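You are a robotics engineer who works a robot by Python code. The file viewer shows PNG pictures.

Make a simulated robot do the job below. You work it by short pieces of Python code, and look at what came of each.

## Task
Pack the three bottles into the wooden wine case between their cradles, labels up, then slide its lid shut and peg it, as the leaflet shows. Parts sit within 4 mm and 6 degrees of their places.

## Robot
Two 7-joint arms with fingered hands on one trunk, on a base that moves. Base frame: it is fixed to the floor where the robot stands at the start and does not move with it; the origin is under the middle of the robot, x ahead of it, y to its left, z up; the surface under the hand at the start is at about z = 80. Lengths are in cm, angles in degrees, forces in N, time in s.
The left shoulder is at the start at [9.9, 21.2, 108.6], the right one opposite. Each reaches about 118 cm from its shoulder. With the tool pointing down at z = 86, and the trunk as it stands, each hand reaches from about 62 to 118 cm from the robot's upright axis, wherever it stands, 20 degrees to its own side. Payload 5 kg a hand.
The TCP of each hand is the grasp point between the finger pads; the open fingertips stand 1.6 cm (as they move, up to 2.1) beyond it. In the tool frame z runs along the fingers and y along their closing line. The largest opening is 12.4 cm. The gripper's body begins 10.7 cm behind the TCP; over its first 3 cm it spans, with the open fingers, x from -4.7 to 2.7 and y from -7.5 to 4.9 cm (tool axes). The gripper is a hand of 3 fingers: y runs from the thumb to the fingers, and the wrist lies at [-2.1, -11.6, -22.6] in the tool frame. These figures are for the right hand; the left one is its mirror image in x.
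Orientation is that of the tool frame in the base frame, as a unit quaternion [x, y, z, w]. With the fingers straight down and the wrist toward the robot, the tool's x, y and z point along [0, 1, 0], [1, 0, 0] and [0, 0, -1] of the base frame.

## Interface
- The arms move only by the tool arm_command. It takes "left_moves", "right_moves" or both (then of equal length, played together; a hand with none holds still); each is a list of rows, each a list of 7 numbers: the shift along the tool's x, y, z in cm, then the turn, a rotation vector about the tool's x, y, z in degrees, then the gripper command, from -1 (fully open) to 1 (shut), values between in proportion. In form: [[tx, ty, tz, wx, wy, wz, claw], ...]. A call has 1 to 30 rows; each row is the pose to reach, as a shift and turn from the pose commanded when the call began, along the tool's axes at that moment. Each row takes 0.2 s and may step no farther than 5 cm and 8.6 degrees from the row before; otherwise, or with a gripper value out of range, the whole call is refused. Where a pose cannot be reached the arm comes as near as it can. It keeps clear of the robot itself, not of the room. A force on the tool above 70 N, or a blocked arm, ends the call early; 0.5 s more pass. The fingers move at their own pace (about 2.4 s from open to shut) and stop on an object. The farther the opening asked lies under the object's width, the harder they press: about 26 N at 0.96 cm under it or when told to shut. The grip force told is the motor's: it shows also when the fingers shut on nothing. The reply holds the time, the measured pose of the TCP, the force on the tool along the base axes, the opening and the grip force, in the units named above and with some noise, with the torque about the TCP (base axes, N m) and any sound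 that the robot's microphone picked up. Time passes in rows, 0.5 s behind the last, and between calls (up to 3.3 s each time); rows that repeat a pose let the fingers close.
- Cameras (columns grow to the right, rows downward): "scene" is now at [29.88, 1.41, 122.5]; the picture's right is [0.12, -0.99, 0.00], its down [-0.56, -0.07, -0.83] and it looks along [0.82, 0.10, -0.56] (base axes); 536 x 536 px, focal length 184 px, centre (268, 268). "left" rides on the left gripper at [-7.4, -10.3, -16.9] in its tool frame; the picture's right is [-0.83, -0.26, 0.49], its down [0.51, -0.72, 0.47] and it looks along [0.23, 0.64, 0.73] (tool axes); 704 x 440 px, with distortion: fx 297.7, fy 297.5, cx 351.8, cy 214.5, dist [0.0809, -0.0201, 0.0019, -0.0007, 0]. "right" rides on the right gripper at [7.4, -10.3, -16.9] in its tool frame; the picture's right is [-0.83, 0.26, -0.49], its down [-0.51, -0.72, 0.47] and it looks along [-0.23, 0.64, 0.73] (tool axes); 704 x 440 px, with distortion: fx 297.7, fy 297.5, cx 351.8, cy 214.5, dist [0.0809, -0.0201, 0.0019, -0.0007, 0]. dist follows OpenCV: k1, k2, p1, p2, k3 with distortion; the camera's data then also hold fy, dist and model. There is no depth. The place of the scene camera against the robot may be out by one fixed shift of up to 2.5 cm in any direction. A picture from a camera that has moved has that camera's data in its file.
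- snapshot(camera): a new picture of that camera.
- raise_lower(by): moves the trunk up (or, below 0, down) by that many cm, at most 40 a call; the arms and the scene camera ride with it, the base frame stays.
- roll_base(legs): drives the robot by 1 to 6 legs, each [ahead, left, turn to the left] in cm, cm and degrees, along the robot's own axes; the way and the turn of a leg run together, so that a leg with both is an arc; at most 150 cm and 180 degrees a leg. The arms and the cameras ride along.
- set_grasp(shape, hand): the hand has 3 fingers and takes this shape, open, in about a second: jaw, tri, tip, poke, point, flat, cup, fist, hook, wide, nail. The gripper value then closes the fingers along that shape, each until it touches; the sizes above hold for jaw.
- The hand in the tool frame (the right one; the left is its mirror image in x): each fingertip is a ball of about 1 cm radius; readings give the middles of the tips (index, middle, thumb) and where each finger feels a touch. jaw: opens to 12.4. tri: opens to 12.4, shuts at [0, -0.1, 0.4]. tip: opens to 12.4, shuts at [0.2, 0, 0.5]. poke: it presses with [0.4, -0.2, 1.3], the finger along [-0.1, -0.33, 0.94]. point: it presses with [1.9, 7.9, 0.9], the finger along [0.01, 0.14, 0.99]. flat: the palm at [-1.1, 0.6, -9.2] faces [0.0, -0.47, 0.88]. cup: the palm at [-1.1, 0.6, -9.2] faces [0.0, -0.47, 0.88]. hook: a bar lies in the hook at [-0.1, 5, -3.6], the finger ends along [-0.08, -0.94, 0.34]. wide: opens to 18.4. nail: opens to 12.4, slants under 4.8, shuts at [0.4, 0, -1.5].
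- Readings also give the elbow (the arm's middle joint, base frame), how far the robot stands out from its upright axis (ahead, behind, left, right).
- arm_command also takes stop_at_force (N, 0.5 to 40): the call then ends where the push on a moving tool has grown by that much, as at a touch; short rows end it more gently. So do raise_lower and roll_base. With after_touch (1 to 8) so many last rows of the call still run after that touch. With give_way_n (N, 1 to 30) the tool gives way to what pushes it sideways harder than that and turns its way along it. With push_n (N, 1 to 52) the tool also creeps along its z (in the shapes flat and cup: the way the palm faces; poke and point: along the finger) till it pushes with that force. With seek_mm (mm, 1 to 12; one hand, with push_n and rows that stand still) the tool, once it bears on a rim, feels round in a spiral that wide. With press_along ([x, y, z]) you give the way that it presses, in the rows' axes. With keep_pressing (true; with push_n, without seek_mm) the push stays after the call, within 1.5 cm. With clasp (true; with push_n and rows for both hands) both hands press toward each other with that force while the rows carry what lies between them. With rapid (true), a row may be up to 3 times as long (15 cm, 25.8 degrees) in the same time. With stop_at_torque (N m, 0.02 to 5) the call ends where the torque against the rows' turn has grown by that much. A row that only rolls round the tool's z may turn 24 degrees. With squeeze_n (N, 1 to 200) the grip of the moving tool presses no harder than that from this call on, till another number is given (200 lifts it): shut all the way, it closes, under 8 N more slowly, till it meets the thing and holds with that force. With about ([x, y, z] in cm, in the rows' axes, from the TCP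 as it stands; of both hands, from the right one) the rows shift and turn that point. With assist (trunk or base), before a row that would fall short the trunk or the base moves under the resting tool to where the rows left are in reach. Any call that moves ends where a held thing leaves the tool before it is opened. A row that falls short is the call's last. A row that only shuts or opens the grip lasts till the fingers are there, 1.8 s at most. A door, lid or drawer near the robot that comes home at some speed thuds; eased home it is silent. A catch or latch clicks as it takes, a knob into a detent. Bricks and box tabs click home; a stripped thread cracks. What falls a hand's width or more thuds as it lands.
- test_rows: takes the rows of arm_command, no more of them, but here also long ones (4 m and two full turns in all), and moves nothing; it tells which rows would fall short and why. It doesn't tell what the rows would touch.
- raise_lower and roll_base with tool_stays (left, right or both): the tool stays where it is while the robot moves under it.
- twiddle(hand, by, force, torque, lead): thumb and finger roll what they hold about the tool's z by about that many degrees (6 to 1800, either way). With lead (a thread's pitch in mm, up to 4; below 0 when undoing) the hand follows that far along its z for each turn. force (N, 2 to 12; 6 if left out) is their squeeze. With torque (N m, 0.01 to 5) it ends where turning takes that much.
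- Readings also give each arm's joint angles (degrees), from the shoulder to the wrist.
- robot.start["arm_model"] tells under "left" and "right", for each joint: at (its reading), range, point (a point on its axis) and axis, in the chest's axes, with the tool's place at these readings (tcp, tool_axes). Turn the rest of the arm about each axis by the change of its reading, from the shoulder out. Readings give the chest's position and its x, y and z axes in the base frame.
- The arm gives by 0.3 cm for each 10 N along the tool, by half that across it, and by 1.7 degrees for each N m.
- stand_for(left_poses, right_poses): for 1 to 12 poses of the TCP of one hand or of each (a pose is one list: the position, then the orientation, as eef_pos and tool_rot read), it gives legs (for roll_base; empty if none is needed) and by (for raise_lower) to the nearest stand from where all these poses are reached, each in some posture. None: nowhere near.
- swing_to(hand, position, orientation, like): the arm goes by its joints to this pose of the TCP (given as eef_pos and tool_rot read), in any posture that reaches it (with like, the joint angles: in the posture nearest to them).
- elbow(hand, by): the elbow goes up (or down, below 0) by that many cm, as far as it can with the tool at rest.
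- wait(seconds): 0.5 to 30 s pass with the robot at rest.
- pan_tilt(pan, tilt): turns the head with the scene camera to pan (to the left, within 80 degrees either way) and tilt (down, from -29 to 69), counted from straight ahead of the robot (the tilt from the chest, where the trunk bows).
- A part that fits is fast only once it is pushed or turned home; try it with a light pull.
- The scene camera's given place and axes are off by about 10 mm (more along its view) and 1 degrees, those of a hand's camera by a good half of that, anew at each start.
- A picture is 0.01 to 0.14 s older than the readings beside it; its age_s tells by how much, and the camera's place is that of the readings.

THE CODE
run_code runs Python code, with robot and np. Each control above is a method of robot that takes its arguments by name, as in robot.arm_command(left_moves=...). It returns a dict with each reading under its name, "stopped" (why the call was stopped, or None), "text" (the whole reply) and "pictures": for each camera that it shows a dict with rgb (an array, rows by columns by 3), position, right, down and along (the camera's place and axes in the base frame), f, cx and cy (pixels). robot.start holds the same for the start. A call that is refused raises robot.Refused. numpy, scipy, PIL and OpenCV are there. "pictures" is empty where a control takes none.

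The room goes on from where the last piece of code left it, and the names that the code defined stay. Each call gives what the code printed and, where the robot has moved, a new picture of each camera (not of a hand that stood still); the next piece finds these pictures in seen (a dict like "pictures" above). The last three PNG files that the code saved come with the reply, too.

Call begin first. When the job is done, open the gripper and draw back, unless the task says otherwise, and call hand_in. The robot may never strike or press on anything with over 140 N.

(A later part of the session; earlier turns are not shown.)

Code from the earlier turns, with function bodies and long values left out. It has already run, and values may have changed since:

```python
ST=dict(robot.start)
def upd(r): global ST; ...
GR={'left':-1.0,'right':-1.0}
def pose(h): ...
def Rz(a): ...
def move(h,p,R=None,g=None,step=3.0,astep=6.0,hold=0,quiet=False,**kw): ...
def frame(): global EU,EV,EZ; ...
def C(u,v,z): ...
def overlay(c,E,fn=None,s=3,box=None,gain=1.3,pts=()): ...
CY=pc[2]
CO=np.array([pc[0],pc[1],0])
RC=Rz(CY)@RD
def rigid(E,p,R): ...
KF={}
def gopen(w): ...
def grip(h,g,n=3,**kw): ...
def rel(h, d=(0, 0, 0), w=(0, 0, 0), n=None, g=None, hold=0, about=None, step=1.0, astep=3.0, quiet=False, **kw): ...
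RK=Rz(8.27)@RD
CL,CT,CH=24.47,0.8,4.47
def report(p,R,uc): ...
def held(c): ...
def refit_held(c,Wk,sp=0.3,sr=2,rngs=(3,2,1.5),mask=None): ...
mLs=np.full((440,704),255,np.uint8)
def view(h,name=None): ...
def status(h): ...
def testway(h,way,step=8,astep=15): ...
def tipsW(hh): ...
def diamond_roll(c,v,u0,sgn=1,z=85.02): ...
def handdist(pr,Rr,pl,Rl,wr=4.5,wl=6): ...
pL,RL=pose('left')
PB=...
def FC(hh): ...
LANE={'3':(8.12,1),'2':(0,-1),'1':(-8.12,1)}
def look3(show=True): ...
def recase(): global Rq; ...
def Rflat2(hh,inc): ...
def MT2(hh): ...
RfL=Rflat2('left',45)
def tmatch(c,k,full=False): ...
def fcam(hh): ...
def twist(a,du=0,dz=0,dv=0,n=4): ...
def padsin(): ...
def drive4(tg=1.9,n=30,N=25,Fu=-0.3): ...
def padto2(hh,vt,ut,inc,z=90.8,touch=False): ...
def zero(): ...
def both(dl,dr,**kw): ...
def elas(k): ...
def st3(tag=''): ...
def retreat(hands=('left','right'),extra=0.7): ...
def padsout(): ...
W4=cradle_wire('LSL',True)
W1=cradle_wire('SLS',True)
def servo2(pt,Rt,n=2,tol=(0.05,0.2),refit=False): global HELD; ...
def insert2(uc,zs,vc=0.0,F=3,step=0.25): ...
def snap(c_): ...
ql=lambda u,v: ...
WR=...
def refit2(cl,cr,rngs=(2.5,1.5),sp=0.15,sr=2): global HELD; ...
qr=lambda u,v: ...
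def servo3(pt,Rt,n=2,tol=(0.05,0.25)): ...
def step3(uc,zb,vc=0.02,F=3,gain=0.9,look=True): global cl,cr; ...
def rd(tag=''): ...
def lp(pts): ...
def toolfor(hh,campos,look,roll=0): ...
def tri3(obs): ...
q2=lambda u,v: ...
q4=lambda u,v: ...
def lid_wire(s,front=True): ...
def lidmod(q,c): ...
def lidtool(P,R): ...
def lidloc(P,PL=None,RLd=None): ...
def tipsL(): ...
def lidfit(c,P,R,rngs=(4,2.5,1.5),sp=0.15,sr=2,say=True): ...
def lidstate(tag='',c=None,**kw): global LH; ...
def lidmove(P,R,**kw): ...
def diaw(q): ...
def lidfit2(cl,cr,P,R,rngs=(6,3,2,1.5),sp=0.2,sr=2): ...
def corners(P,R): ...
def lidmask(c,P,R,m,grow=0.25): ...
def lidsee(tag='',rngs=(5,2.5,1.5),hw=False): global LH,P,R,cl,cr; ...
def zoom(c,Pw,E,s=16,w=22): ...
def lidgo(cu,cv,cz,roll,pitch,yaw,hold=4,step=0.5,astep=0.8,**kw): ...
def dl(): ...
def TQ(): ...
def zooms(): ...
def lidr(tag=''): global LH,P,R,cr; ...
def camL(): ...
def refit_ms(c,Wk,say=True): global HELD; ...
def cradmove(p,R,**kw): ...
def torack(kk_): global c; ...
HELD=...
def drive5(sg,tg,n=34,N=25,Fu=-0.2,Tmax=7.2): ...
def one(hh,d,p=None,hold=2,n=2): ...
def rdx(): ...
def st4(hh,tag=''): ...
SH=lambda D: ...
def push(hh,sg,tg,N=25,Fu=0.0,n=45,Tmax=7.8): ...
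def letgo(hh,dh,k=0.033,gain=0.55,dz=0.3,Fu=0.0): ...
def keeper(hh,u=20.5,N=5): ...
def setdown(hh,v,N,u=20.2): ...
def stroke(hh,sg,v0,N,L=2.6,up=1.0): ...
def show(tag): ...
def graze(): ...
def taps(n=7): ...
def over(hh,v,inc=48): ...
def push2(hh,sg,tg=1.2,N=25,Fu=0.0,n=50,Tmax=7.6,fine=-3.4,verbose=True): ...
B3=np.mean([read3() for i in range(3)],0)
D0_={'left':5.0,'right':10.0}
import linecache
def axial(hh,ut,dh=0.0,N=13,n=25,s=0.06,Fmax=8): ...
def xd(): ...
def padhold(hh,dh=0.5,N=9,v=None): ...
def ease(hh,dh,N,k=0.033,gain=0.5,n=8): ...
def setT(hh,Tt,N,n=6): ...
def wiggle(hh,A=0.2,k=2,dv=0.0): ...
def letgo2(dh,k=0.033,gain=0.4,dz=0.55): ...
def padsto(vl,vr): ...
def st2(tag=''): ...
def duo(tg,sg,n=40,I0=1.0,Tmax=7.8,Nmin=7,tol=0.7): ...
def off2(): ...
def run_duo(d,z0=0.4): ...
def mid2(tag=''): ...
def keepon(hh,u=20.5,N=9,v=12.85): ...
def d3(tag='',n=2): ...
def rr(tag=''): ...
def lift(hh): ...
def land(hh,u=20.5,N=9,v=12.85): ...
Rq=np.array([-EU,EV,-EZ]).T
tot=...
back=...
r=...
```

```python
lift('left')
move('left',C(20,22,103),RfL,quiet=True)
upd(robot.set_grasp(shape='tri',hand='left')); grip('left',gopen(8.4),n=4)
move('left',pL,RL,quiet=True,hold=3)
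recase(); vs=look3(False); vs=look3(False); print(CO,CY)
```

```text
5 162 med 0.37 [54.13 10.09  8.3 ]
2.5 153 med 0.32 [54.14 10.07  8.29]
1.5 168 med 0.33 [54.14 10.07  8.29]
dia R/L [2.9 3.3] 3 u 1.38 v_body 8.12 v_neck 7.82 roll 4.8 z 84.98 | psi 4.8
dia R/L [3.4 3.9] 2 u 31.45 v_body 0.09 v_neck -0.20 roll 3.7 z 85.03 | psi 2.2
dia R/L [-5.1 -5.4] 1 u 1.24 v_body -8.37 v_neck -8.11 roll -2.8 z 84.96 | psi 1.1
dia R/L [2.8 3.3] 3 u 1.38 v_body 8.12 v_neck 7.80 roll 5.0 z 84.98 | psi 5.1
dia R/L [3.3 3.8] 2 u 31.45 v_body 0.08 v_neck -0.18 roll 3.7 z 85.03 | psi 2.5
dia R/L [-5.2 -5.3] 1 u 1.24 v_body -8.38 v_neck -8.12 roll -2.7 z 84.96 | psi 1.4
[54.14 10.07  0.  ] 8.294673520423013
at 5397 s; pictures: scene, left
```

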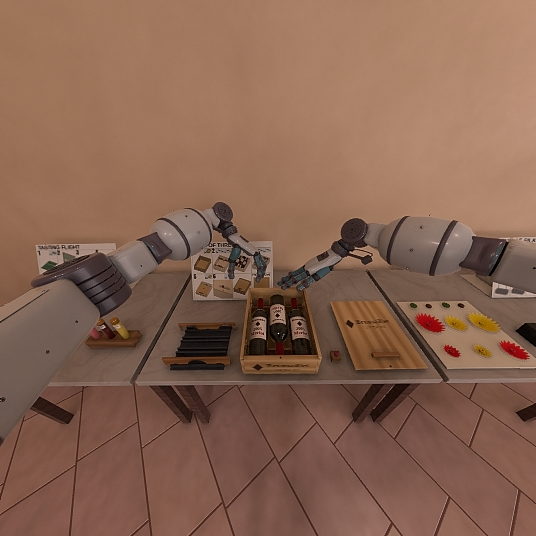

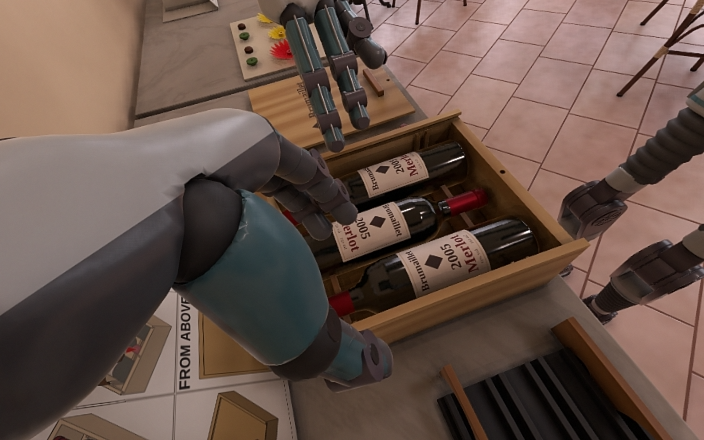

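```python
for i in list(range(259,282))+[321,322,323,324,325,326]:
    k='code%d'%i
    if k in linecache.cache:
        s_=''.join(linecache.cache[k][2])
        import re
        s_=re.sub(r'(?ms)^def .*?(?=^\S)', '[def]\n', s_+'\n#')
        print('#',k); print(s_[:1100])
print(KF,CH,HELD)
```

```text
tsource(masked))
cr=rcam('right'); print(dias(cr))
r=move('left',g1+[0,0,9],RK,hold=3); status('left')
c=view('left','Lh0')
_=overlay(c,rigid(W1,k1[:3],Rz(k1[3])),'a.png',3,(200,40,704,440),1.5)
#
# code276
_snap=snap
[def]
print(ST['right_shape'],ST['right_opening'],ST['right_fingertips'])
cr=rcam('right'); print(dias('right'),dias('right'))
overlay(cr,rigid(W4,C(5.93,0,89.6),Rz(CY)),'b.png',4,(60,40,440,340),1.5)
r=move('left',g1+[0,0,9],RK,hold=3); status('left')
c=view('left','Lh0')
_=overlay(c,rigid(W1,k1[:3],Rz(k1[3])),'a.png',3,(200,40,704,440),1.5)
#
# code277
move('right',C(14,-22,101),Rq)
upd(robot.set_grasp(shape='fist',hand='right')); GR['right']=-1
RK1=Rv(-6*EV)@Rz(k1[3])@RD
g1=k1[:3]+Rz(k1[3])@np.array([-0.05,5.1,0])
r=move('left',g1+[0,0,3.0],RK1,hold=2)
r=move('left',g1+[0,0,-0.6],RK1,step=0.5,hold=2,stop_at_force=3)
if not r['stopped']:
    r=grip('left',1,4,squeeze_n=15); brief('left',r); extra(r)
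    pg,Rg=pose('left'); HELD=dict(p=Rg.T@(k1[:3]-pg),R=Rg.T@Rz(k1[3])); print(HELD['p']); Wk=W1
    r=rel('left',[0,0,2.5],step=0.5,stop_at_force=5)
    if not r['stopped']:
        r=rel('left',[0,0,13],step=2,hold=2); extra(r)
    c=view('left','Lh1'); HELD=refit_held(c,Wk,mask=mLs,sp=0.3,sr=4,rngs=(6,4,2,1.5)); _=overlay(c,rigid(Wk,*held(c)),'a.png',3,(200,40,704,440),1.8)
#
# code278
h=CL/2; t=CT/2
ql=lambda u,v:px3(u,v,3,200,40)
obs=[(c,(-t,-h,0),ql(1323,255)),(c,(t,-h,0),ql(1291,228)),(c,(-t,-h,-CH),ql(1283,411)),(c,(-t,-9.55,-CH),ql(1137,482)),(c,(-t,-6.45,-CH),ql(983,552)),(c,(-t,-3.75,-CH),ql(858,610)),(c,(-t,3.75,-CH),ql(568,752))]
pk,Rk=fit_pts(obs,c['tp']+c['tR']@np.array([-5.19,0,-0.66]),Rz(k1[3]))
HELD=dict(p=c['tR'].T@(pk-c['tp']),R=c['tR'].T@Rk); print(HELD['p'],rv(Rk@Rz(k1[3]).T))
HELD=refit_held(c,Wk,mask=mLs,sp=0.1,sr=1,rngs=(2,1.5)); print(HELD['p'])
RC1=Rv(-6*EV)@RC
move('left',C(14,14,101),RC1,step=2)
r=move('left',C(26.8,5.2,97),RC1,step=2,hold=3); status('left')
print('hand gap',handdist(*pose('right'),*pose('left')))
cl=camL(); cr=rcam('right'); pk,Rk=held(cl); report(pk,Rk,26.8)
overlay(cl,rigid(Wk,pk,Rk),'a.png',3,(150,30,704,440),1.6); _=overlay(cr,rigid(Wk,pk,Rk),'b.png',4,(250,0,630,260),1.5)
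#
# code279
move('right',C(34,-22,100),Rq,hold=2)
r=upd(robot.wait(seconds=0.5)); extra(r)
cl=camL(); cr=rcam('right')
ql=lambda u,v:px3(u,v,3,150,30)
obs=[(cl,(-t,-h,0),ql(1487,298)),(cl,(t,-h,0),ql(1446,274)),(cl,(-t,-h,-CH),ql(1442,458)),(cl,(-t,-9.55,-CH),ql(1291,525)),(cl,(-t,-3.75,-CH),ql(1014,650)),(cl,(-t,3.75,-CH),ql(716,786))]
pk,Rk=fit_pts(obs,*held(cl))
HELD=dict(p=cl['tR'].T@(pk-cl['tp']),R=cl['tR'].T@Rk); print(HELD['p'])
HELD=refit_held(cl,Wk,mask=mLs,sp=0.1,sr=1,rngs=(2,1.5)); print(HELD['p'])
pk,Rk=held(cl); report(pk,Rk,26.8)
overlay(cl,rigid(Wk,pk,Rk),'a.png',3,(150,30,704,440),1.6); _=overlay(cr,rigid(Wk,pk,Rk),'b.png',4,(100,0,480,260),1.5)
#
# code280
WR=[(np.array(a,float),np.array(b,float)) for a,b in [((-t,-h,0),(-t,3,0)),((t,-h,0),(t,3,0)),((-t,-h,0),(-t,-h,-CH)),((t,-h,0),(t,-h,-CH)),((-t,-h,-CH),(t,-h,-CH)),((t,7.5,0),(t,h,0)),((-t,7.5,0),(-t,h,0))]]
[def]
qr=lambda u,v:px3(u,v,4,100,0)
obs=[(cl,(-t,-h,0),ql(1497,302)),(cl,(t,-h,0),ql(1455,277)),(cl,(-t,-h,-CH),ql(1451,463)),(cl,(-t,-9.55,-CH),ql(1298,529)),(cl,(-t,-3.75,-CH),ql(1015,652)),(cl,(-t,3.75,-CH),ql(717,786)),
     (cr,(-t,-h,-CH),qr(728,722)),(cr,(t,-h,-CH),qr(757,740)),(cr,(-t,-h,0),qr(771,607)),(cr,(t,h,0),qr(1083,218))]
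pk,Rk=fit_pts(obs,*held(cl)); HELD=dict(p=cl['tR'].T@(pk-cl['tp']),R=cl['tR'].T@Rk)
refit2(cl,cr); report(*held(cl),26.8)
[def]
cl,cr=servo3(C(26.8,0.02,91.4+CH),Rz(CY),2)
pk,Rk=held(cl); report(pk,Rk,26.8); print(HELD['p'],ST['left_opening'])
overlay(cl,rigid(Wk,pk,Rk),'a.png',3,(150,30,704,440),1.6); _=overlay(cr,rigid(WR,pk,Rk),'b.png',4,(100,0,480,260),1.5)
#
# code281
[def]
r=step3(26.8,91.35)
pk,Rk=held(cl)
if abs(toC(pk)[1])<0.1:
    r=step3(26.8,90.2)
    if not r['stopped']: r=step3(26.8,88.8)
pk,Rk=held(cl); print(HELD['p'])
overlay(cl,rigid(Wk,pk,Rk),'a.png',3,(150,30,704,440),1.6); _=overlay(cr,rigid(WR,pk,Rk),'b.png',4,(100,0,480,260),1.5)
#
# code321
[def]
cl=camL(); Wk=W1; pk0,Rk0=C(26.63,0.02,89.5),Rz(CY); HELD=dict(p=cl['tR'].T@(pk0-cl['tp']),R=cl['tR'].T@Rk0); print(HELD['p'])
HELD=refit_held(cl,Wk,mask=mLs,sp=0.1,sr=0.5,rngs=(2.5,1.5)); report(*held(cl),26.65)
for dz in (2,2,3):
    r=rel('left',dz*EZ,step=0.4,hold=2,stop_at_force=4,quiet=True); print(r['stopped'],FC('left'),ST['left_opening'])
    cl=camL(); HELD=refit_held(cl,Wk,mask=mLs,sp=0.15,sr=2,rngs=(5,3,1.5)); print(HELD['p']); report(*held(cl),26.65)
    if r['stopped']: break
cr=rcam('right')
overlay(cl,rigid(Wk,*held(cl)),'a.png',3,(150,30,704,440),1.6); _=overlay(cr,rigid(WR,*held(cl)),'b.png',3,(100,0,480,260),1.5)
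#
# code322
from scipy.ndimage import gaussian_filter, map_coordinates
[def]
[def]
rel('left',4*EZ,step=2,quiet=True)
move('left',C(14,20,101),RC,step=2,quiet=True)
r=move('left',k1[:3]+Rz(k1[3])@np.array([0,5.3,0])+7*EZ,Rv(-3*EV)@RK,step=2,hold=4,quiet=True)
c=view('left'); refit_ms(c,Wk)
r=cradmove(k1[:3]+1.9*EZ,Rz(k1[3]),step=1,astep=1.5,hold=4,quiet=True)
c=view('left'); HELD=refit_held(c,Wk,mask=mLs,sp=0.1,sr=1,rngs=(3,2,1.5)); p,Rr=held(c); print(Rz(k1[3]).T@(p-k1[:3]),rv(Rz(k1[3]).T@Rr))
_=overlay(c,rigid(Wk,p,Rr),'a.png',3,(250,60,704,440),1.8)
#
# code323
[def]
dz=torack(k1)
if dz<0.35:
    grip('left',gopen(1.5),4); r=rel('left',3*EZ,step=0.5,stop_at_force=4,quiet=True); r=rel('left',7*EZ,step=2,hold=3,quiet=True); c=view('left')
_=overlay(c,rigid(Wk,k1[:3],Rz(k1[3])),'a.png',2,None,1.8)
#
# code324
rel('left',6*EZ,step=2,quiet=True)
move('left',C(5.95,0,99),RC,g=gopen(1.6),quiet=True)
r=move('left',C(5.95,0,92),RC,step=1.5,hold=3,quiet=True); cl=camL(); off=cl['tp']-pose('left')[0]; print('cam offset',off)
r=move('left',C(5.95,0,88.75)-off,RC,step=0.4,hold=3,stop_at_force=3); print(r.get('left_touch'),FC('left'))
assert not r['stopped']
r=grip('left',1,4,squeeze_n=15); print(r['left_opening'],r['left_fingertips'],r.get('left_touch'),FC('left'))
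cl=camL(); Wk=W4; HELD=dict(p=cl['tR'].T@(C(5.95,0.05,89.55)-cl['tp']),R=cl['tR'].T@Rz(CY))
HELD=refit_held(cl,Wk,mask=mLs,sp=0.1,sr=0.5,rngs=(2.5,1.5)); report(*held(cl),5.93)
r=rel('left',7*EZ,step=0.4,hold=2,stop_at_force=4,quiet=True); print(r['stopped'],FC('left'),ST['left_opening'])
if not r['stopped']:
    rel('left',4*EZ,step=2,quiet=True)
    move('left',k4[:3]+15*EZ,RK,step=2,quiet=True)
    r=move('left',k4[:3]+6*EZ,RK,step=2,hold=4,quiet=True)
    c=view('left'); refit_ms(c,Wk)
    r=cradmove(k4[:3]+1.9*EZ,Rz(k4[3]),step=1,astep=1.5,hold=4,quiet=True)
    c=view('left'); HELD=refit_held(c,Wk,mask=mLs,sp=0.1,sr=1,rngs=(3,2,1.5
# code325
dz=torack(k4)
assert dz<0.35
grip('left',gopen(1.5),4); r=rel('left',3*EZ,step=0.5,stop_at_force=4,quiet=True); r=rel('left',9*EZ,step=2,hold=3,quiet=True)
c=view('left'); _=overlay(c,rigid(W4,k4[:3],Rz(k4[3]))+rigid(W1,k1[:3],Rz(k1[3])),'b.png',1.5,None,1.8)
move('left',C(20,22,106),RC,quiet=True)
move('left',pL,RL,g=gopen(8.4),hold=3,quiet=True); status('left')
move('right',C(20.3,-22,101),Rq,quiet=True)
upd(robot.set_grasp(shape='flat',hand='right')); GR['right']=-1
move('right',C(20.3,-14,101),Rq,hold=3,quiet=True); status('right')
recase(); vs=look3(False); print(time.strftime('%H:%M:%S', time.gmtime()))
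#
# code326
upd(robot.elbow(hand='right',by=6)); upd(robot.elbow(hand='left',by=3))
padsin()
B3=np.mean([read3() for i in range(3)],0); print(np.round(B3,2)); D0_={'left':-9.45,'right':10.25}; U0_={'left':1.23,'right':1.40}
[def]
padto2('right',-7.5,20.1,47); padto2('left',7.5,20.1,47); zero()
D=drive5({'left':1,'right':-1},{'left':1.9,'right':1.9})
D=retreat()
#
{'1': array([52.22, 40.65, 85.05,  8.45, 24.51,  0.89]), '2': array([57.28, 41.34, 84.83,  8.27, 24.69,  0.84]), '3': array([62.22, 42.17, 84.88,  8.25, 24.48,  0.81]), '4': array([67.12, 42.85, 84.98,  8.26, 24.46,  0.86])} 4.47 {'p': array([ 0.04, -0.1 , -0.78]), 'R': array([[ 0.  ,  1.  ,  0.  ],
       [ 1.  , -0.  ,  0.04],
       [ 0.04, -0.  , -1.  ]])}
at 5397 s; pictures: none, as the robot has not moved
```

```python
k1,k4=KF['1'],KF['4']
Rf=Rflat2('right',47)
testway('right',[(C(20.5,-12.85,95.5)-Rf@MT2('right'),Rf),(C(32.4,-12.85,91.7)-Rf@MT2('right'),Rf)])
move('right',C(20,-21,101),Rflat2('right',49),quiet=True)
move('right',C(20.5,-12.85,95.5)-Rf@MT2('right'),Rf,quiet=True)
move('left',C(18,22,106),RC,g=gopen(1.8),quiet=True)
r=move('left',k4[:3]+[0,0,12],RK,hold=4,quiet=True); status('left'); status('right')
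c=view('left')
_=overlay(c,rigid(W4,k4[:3],Rz(k4[3]))+rigid(W1,k1[:3],Rz(k1[3])),'a.png',3,(200,40,704,440),1.5)
```

```text
4 rows: every row is in reach
right fingertips at the last pose, as now bent (base frame): [[85.0, 0.4, 92.7], [88.0, 1.8, 91.7], [82.1, -3.7, 96.9]]
left q [82.2, 61.5, -83.7, 113.1, 43.5, -62.1, 61.4] elbow [21.31, 70.51, 126.17] arm clr (np.float64(25.16), 'rack', 8)
right q [100.8, 51.6, -101.6, 89.1, 104.1, -65.9, -57.0] elbow [47.04, -45.14, 133.21] arm clr (np.float64(25.11), 'caseR', 8)
at 5407 s; pictures: scene, right, left, a.png
```

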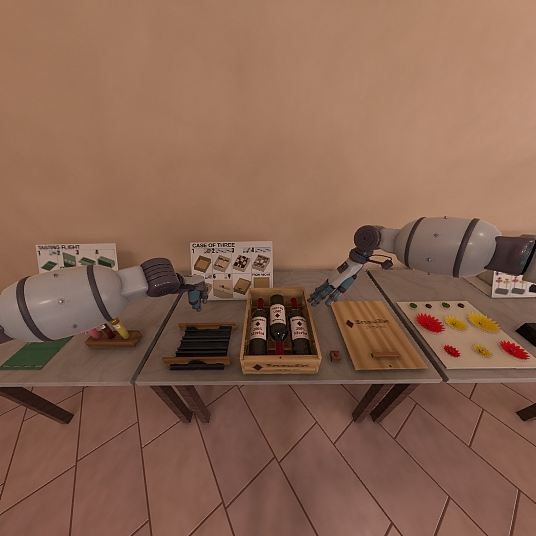

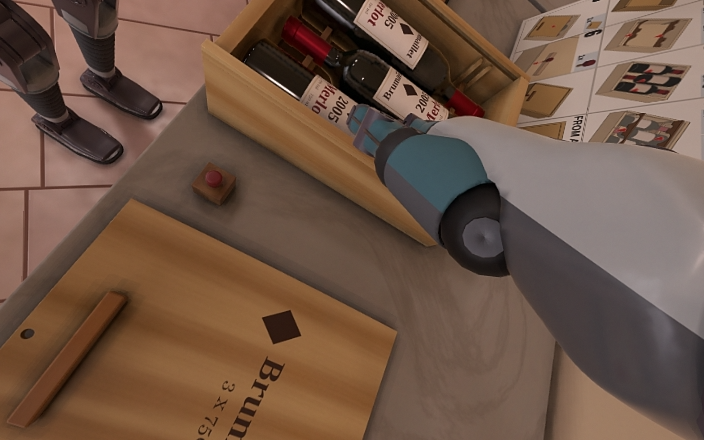

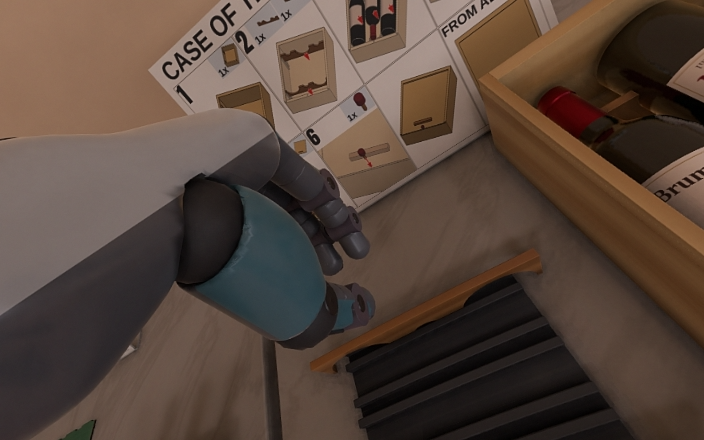

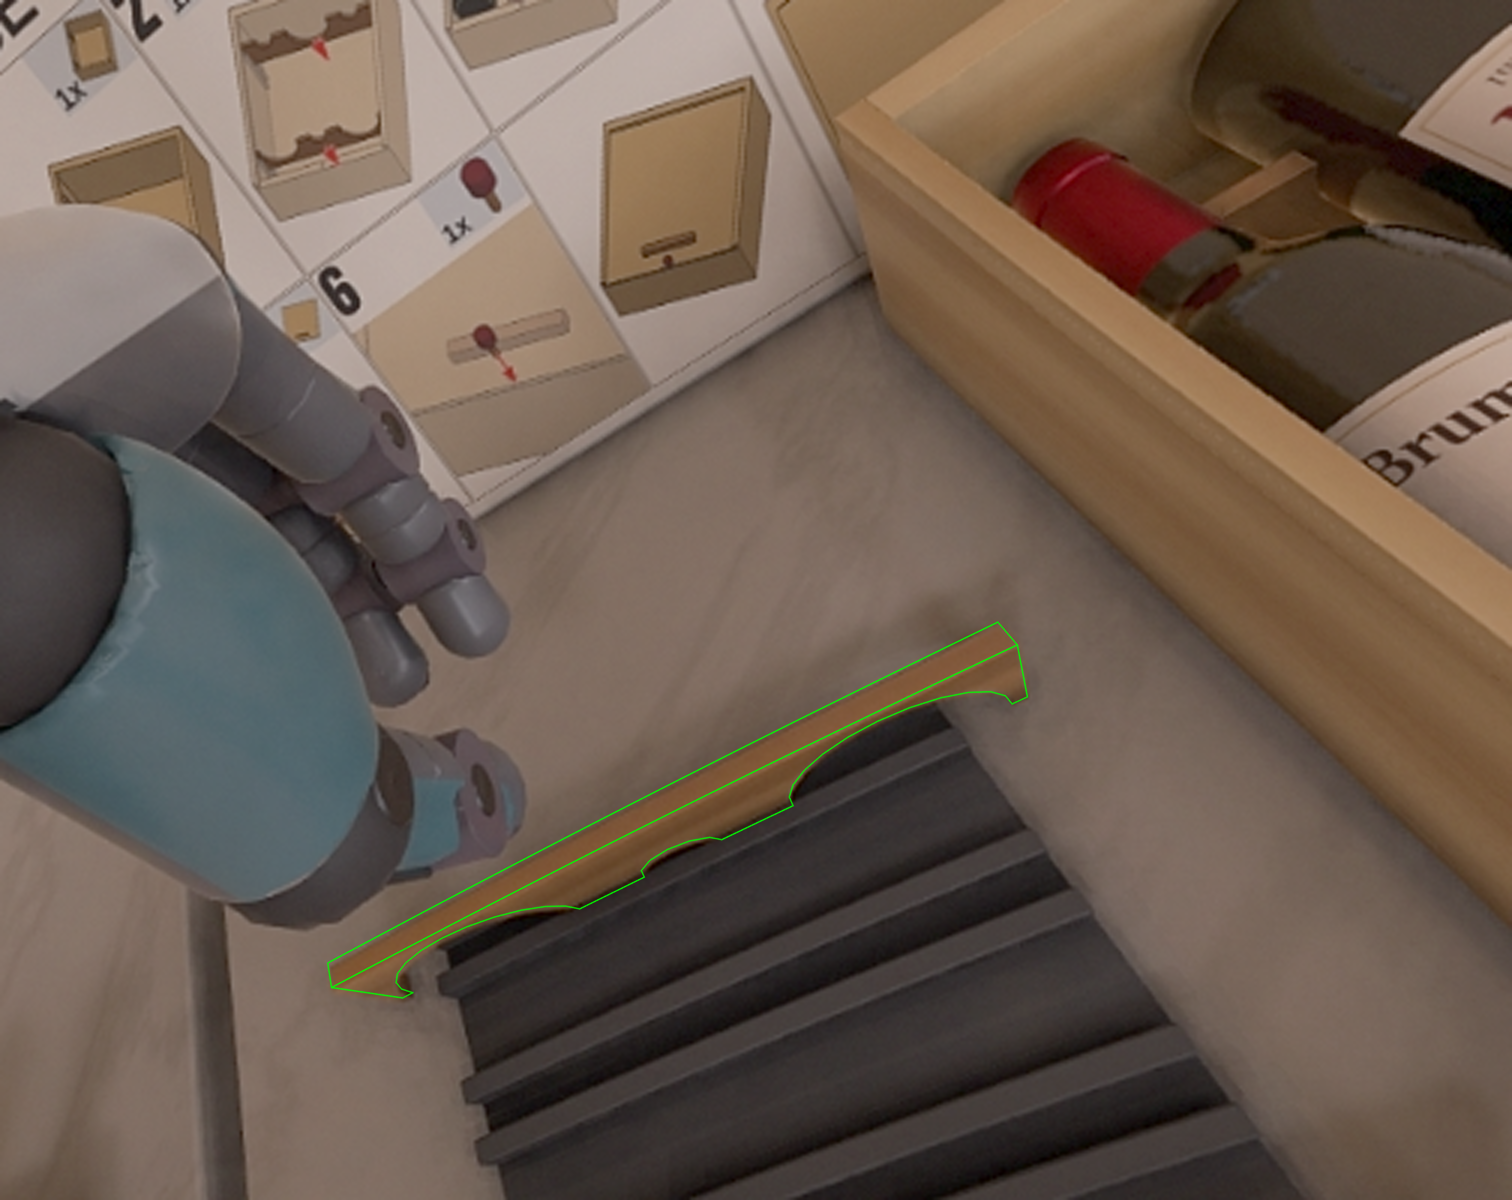

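```python
r=move('left',k4[:3]+[0,0,3.0],RK,hold=2,quiet=True)
r=move('left',k4[:3]+[0,0,-0.75],RK,step=0.5,hold=3,stop_at_force=3,quiet=True); print(r['stopped'],r.get('left_touch'))
assert not r['stopped']
r=grip('left',1,4,squeeze_n=15); print(r['left_opening'],r.get('left_touch'))
pg,Rg=pose('left'); HELD=dict(p=Rg.T@(k4[:3]-pg),R=Rg.T@Rz(k4[3])); print(HELD['p']); Wk=W4
r=rel('left',[0,0,2.5],step=0.5,stop_at_force=5,quiet=True); assert not r['stopped'],r['stopped']
r=rel('left',[0,0,13],step=2,quiet=True); assert not r['stopped'],r['stopped']
r=move('left',C(5.93,0,100.5),RC,step=2,quiet=True); assert not r['stopped'],r['stopped']
r=move('left',C(5.93,0,96.8),RC,step=1.5,hold=4,quiet=True); status('left'); print('hand gap',handdist(*pose('right'),*pose('left')))
cl=camL(); refit_ms(cl,Wk); report(*held(cl),5.93); cr=fcam('right')
overlay(cl,rigid(Wk,*held(cl)),'a.png',3,(150,100,704,440),1.6); _=overlay(cr,rigid(WR,*held(cl)),'b.png',4,(150,0,530,260),1.5)
```

```text
None None
0.42 [[-1.28, 0.43, 0.43], [1.22, 0.4, 0.39], [0.03, -0.35, 0.48]]
[ 0.01 -0.17 -0.59]
left q [81.5, 31.8, -88.5, 123.4, 31.7, -91.7, 89.4] elbow [38.72, 54.92, 119.23] arm clr (np.float64(20.09), 'caseF', 8)
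hand gap (np.float64(16.5), 14, 14)
held refit [ 0.17 -0.06  0.08  1.05  0.97 -0.23] 101 0.18
  ms [-2.5  0.   0.6] 7.2 [-0.04 -0.02 -0.66]
centre [ 6.07  0.01 97.45] rot(case axes) [-1.35  1.25  0.1 ]
  Lbot [ 0.02 12.13 92.7 ]
  Rbot [  0.07 -12.33  93.28]
at 5421 s; pictures: scene, left, a.png, b.png
```

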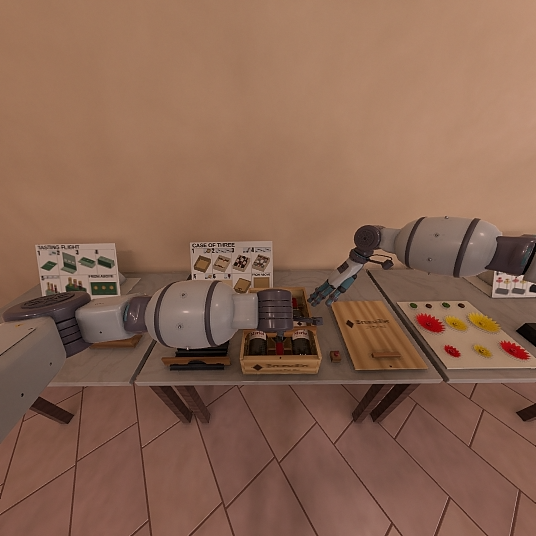

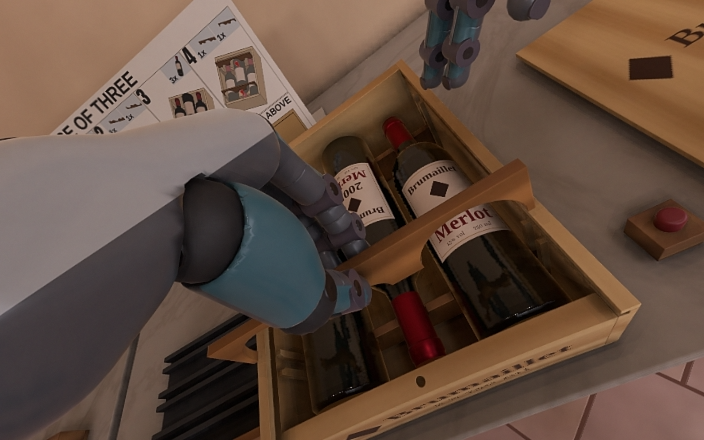

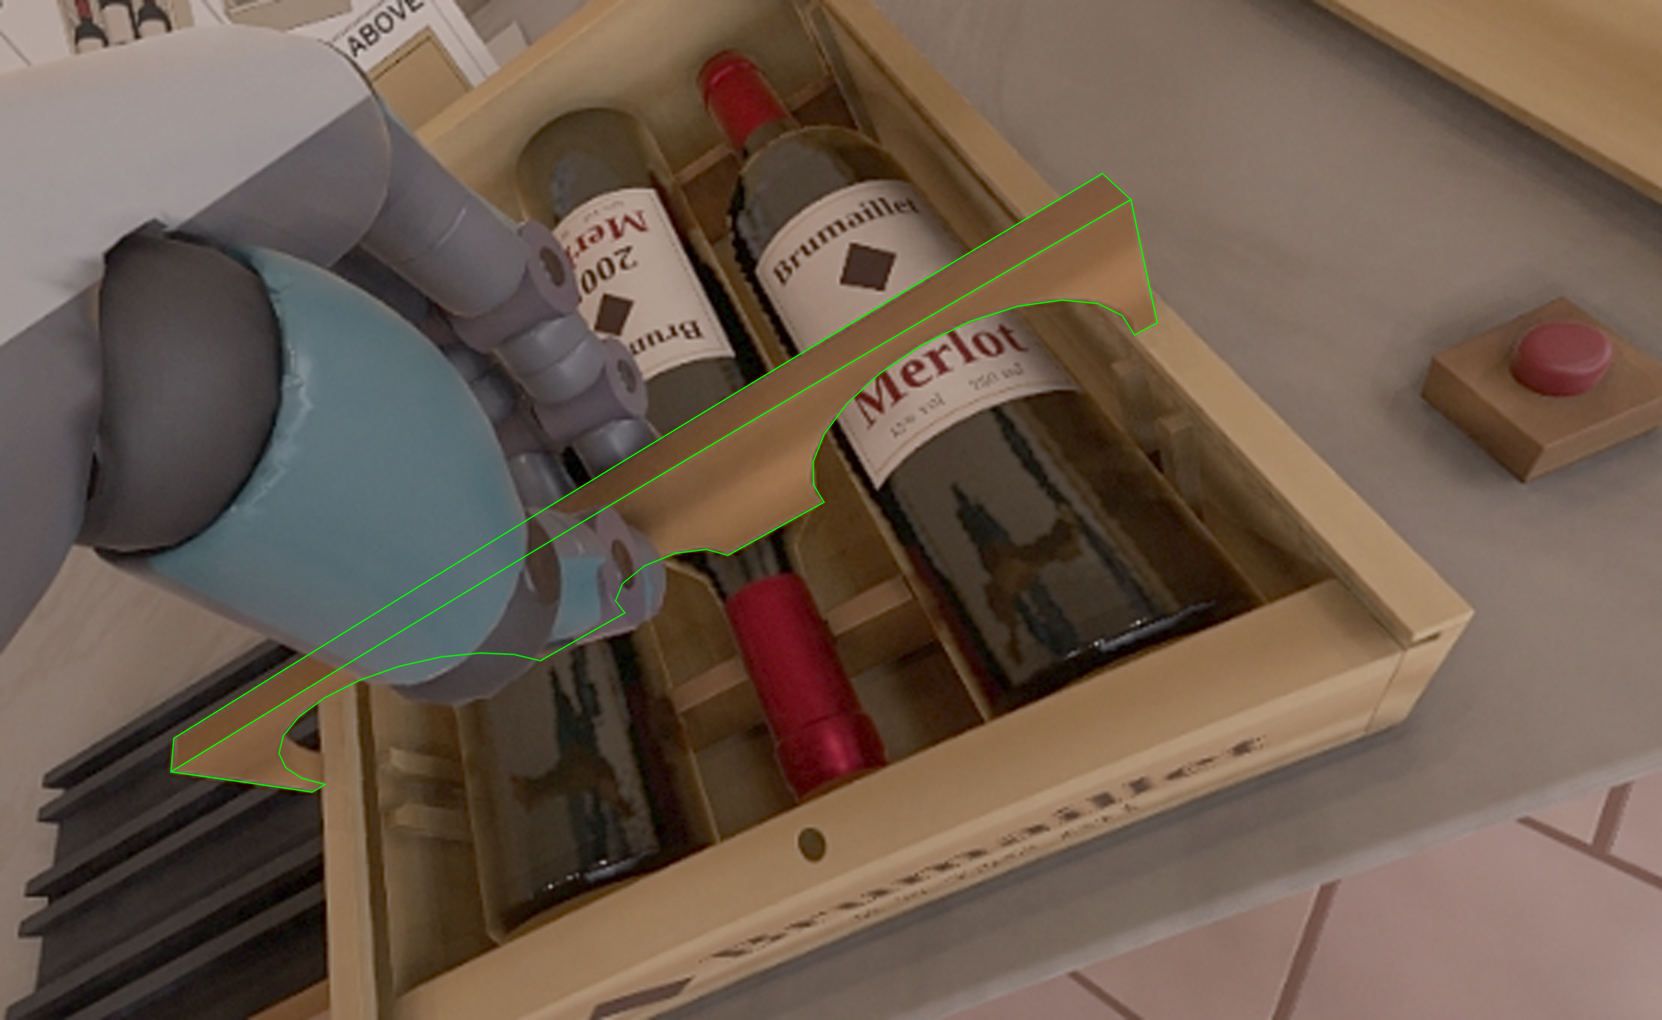

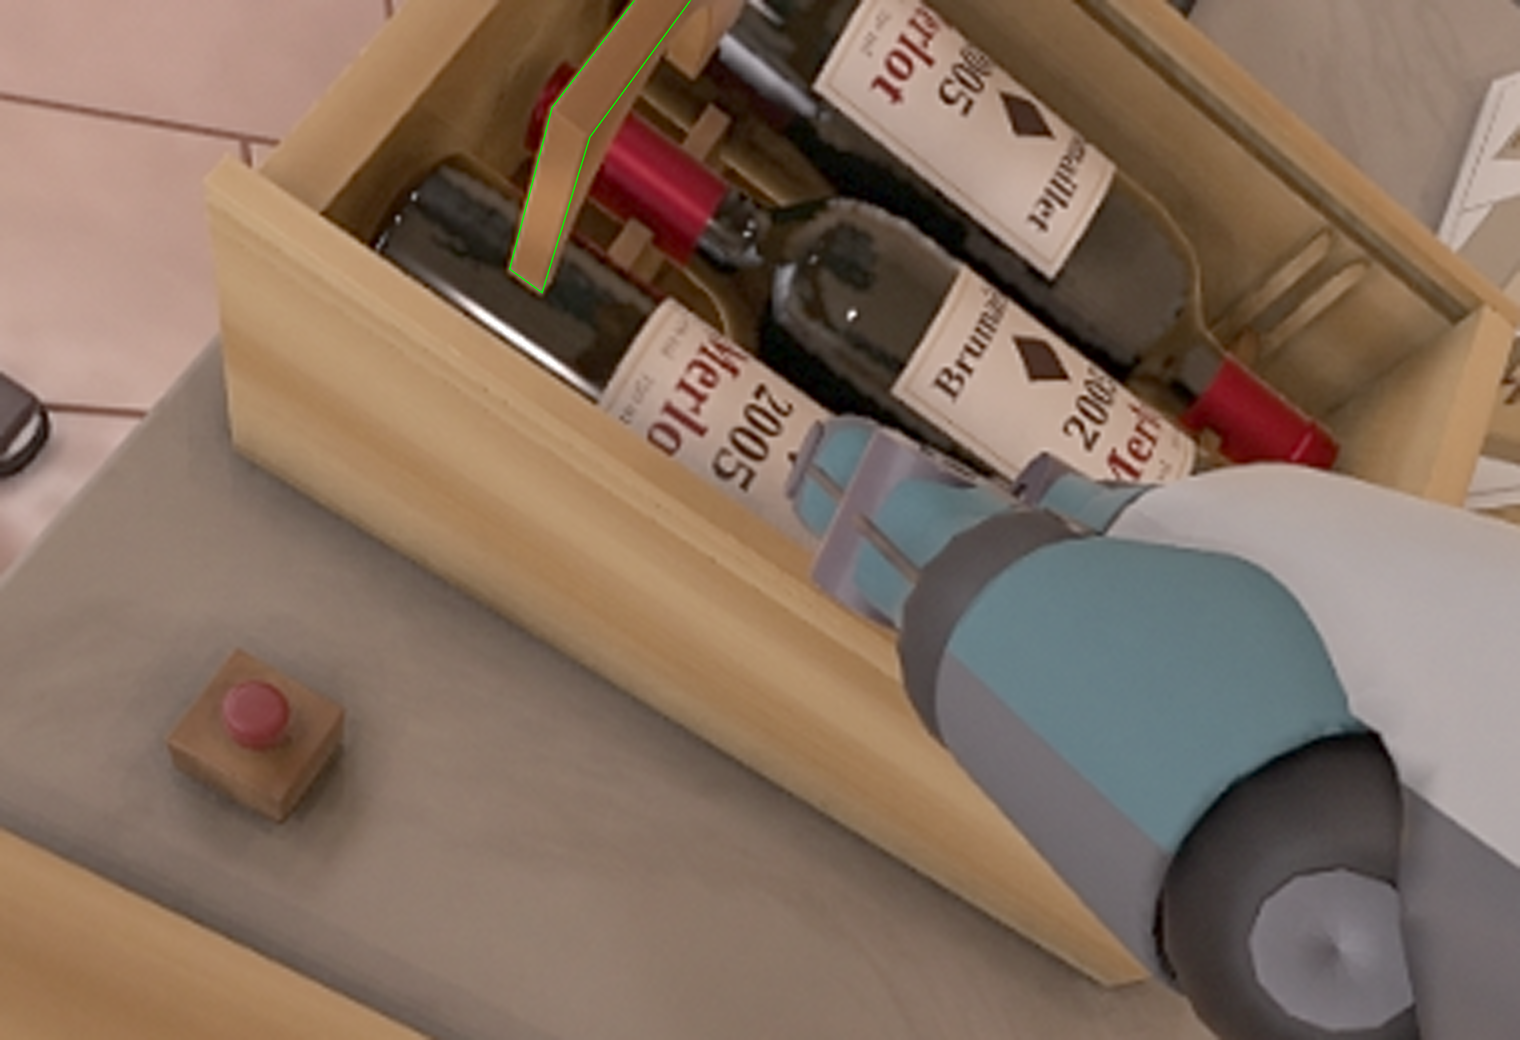

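```python
def lab(tag=''):
    c=fcam('right'); a=tmatch(c,'1',True)
    o=[diamond_roll(c,LANE['3'][0],PB['3'][0],1,z=85.0),diamond_roll(c,0,PB['2'][0],-1,z=85.0),a[0]-B3[2]+D0_['right']]
    print(tag,'t %.1f | L %.1f M %.1f Rraw %.1f (%.2f)'%(ST['time_s'],*o,a[2]),'K',FC('right'),ST.get('right_still pressing with')); return o
Rf=Rflat2('right',47)
move('right',C(20.5,-12.85,93.4)-Rf@MT2('right'),Rf,hold=3,quiet=True); lab('hover')
land('right'); print(tipsW('right')[1]); lab('on')
c=servo2(C(5.93,0.0,91.6+CH),Rz(CY),3,refit=True); lab('servo')
c,r=insert2(5.93,[90.4,88.9],0.0); lab('in')
_=overlay(c,rigid(Wk,*held(c)),'a.png',3,(150,100,704,440),1.6)
```

```text
hover t 5422.0 | L 2.6 M 3.6 Rraw -7.0 (0.96) K [ 0.11 -0.09 -0.42] 18
[ 20.49 -12.94  91.8 ]
on t 5424.9 | L 3.6 M 4.5 Rraw -7.2 (0.98) K [-0.61 -1.69  8.78] 9
 off [0.07 0.   1.43] [-1.32  1.27  0.13]
 off [ 0.17  0.1  -0.12] [ 0.19  1.45 -0.06]
 off [ 0.08 -0.04 -0.12] [0.68 0.12 0.23]
 off [-0.01  0.05  0.02] [-0.05  0.13 -0.29]
servo t 5428.5 | L 3.5 M 4.6 Rraw -7.0 (0.97) K [-0.55 -0.22  8.65] 9
before: off [-0.    0.05  1.22] [-0.05  0.14 -0.29]
left t 5430.3 p [59.75 10.86 94.34] F [0.1, -0.6, -0.4] T [-0.03, 0.01, 0.02] open 0.22 gf 15.3 stop: None
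   F [ 0.02 -0.12 -0.2 ]
before: off [ 0.02 -0.03  1.44] [-0.04  0.16 -0.25]
left t 5432.4 p [59.63 10.95 92.72] F [-0.9, -1.0, -1.7] T [0.01, 0.0, -0.02] open 0.31 gf 14.9 stop: None
   F [ 0.33  0.46 -0.36]
centre [ 5.94  0.04 93.33] rot(case axes) [-0.05  0.17 -0.25]
  Lbot [ 0.05 12.27 88.85]
  Rbot [ -0.06 -12.2   88.87]
in t 5432.4 | L 3.5 M 4.5 Rraw -7.0 (0.97) K [-0.68  0.08  8.5 ] 9
at 5432 s; pictures: scene, right, left, a.png
```

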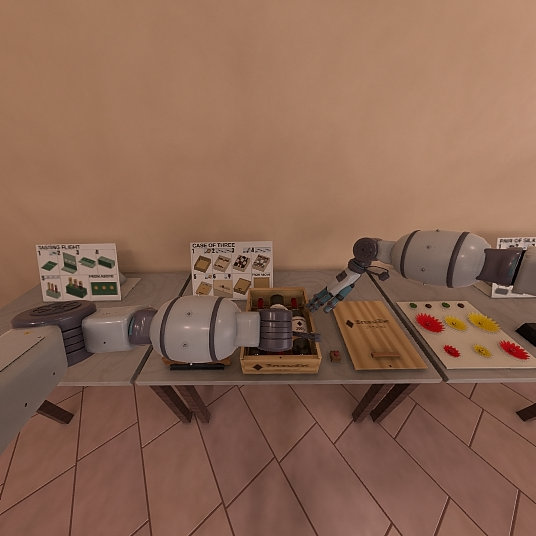

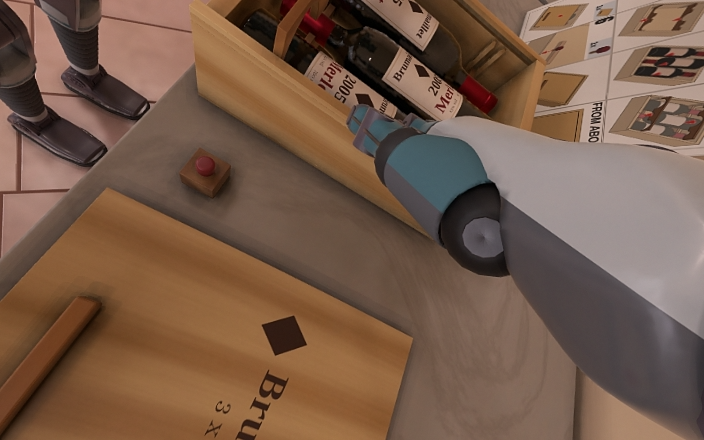

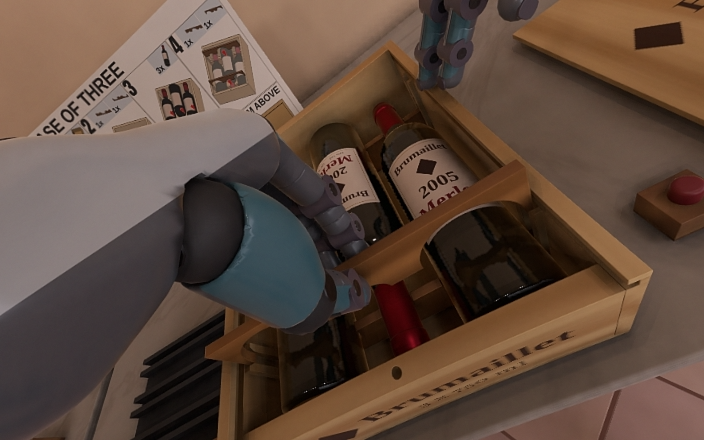

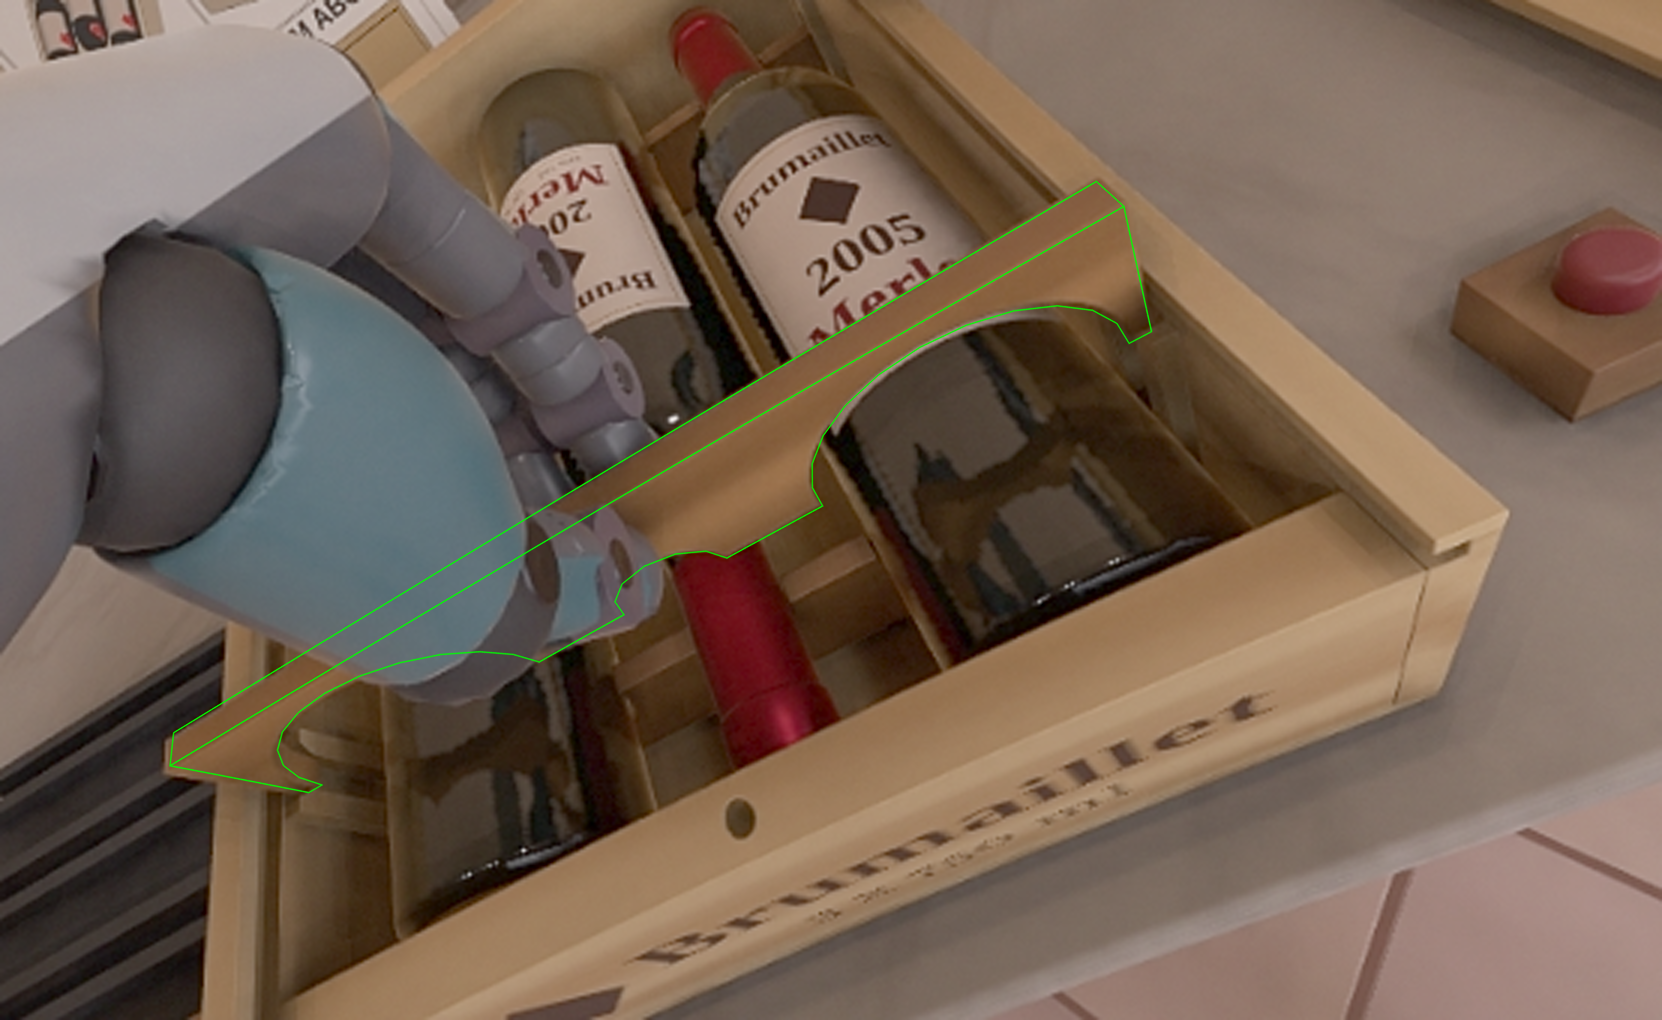

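```python
cl=camL(); HELD=refit_held(cl,Wk,mask=mLs,sp=0.1,sr=1,rngs=(2.5,1.5)); report(*held(cl),5.93)
c,r=insert2(5.93,[87.6,86.5],-0.06); lab('86.5')
if not r['stopped']:
    cl=camL(); HELD=refit_held(cl,Wk,mask=mLs,sp=0.1,sr=1,rngs=(2.5,1.5))
    c,r=insert2(5.93,[85.7],-0.06); lab('85.7')
_=overlay(c,rigid(Wk,*held(c)),'a.png',3,(150,100,704,440),1.6)
```

```text
held refit [-0.12 -0.04  0.16  0.07 -0.59  0.38] 97 0.24
centre [ 5.82  0.02 93.49] rot(case axes) [-0.07 -0.41  0.13]
  Lbot [-0.1  12.25 89.  ]
  Rbot [ -0.05 -12.22  89.04]
before: off [-0.11  0.08  1.42] [-0.07 -0.42  0.12]
left t 5435.1 p [59.79 10.82 91.49] F [0.1, 0.2, -0.4] T [-0.02, 0.01, 0.01] open 0.32 gf 15.0 stop: None
   F [-0.15 -0.31 -0.3 ]
before: off [-0.03 -0.03  1.16] [-0.03  0.06  0.12]
left t 5436.9 p [59.82 10.95 90.37] F [0.4, -0.1, -0.3] T [-0.02, 0.0, 0.0] open 0.32 gf 15.0 stop: None
   F [-0.1  -0.1  -0.23]
centre [ 5.9  -0.03 91.01] rot(case axes) [-0.09  0.06  0.11]
  Lbot [-0.06 12.2  86.52]
  Rbot [ -0.01 -12.27  86.56]
86.5 t 5436.9 | L 3.5 M 4.5 Rraw -7.0 (0.97) K [-0.6  -0.36  9.32] 9
held refit [-0.03  0.01  0.01 -0.03 -0.37 -0.22] 80 0.14
before: off [-0.06  0.05  0.85] [-0.18 -0.29 -0.11]
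left t 5439.5 p [59.89 10.76 89.56] F [-1.0, 1.5, -0.5] T [-0.01, -0.01, -0.01] open 0.22 gf 15.2 stop: None
   F [-0.51  0.12 -0.47]
centre [ 5.96 -0.09 90.11] rot(case axes) [-0.09 -0.28 -0.1 ]
  Lbot [ 0.07 12.14 85.62]
  Rbot [  0.03 -12.33  85.66]
85.7 t 5439.5 | L 3.2 M 5.0 Rraw -6.9 (0.98) K [-0.5  -0.12  8.29] 9
at 5440 s; pictures: scene, left, a.png
```

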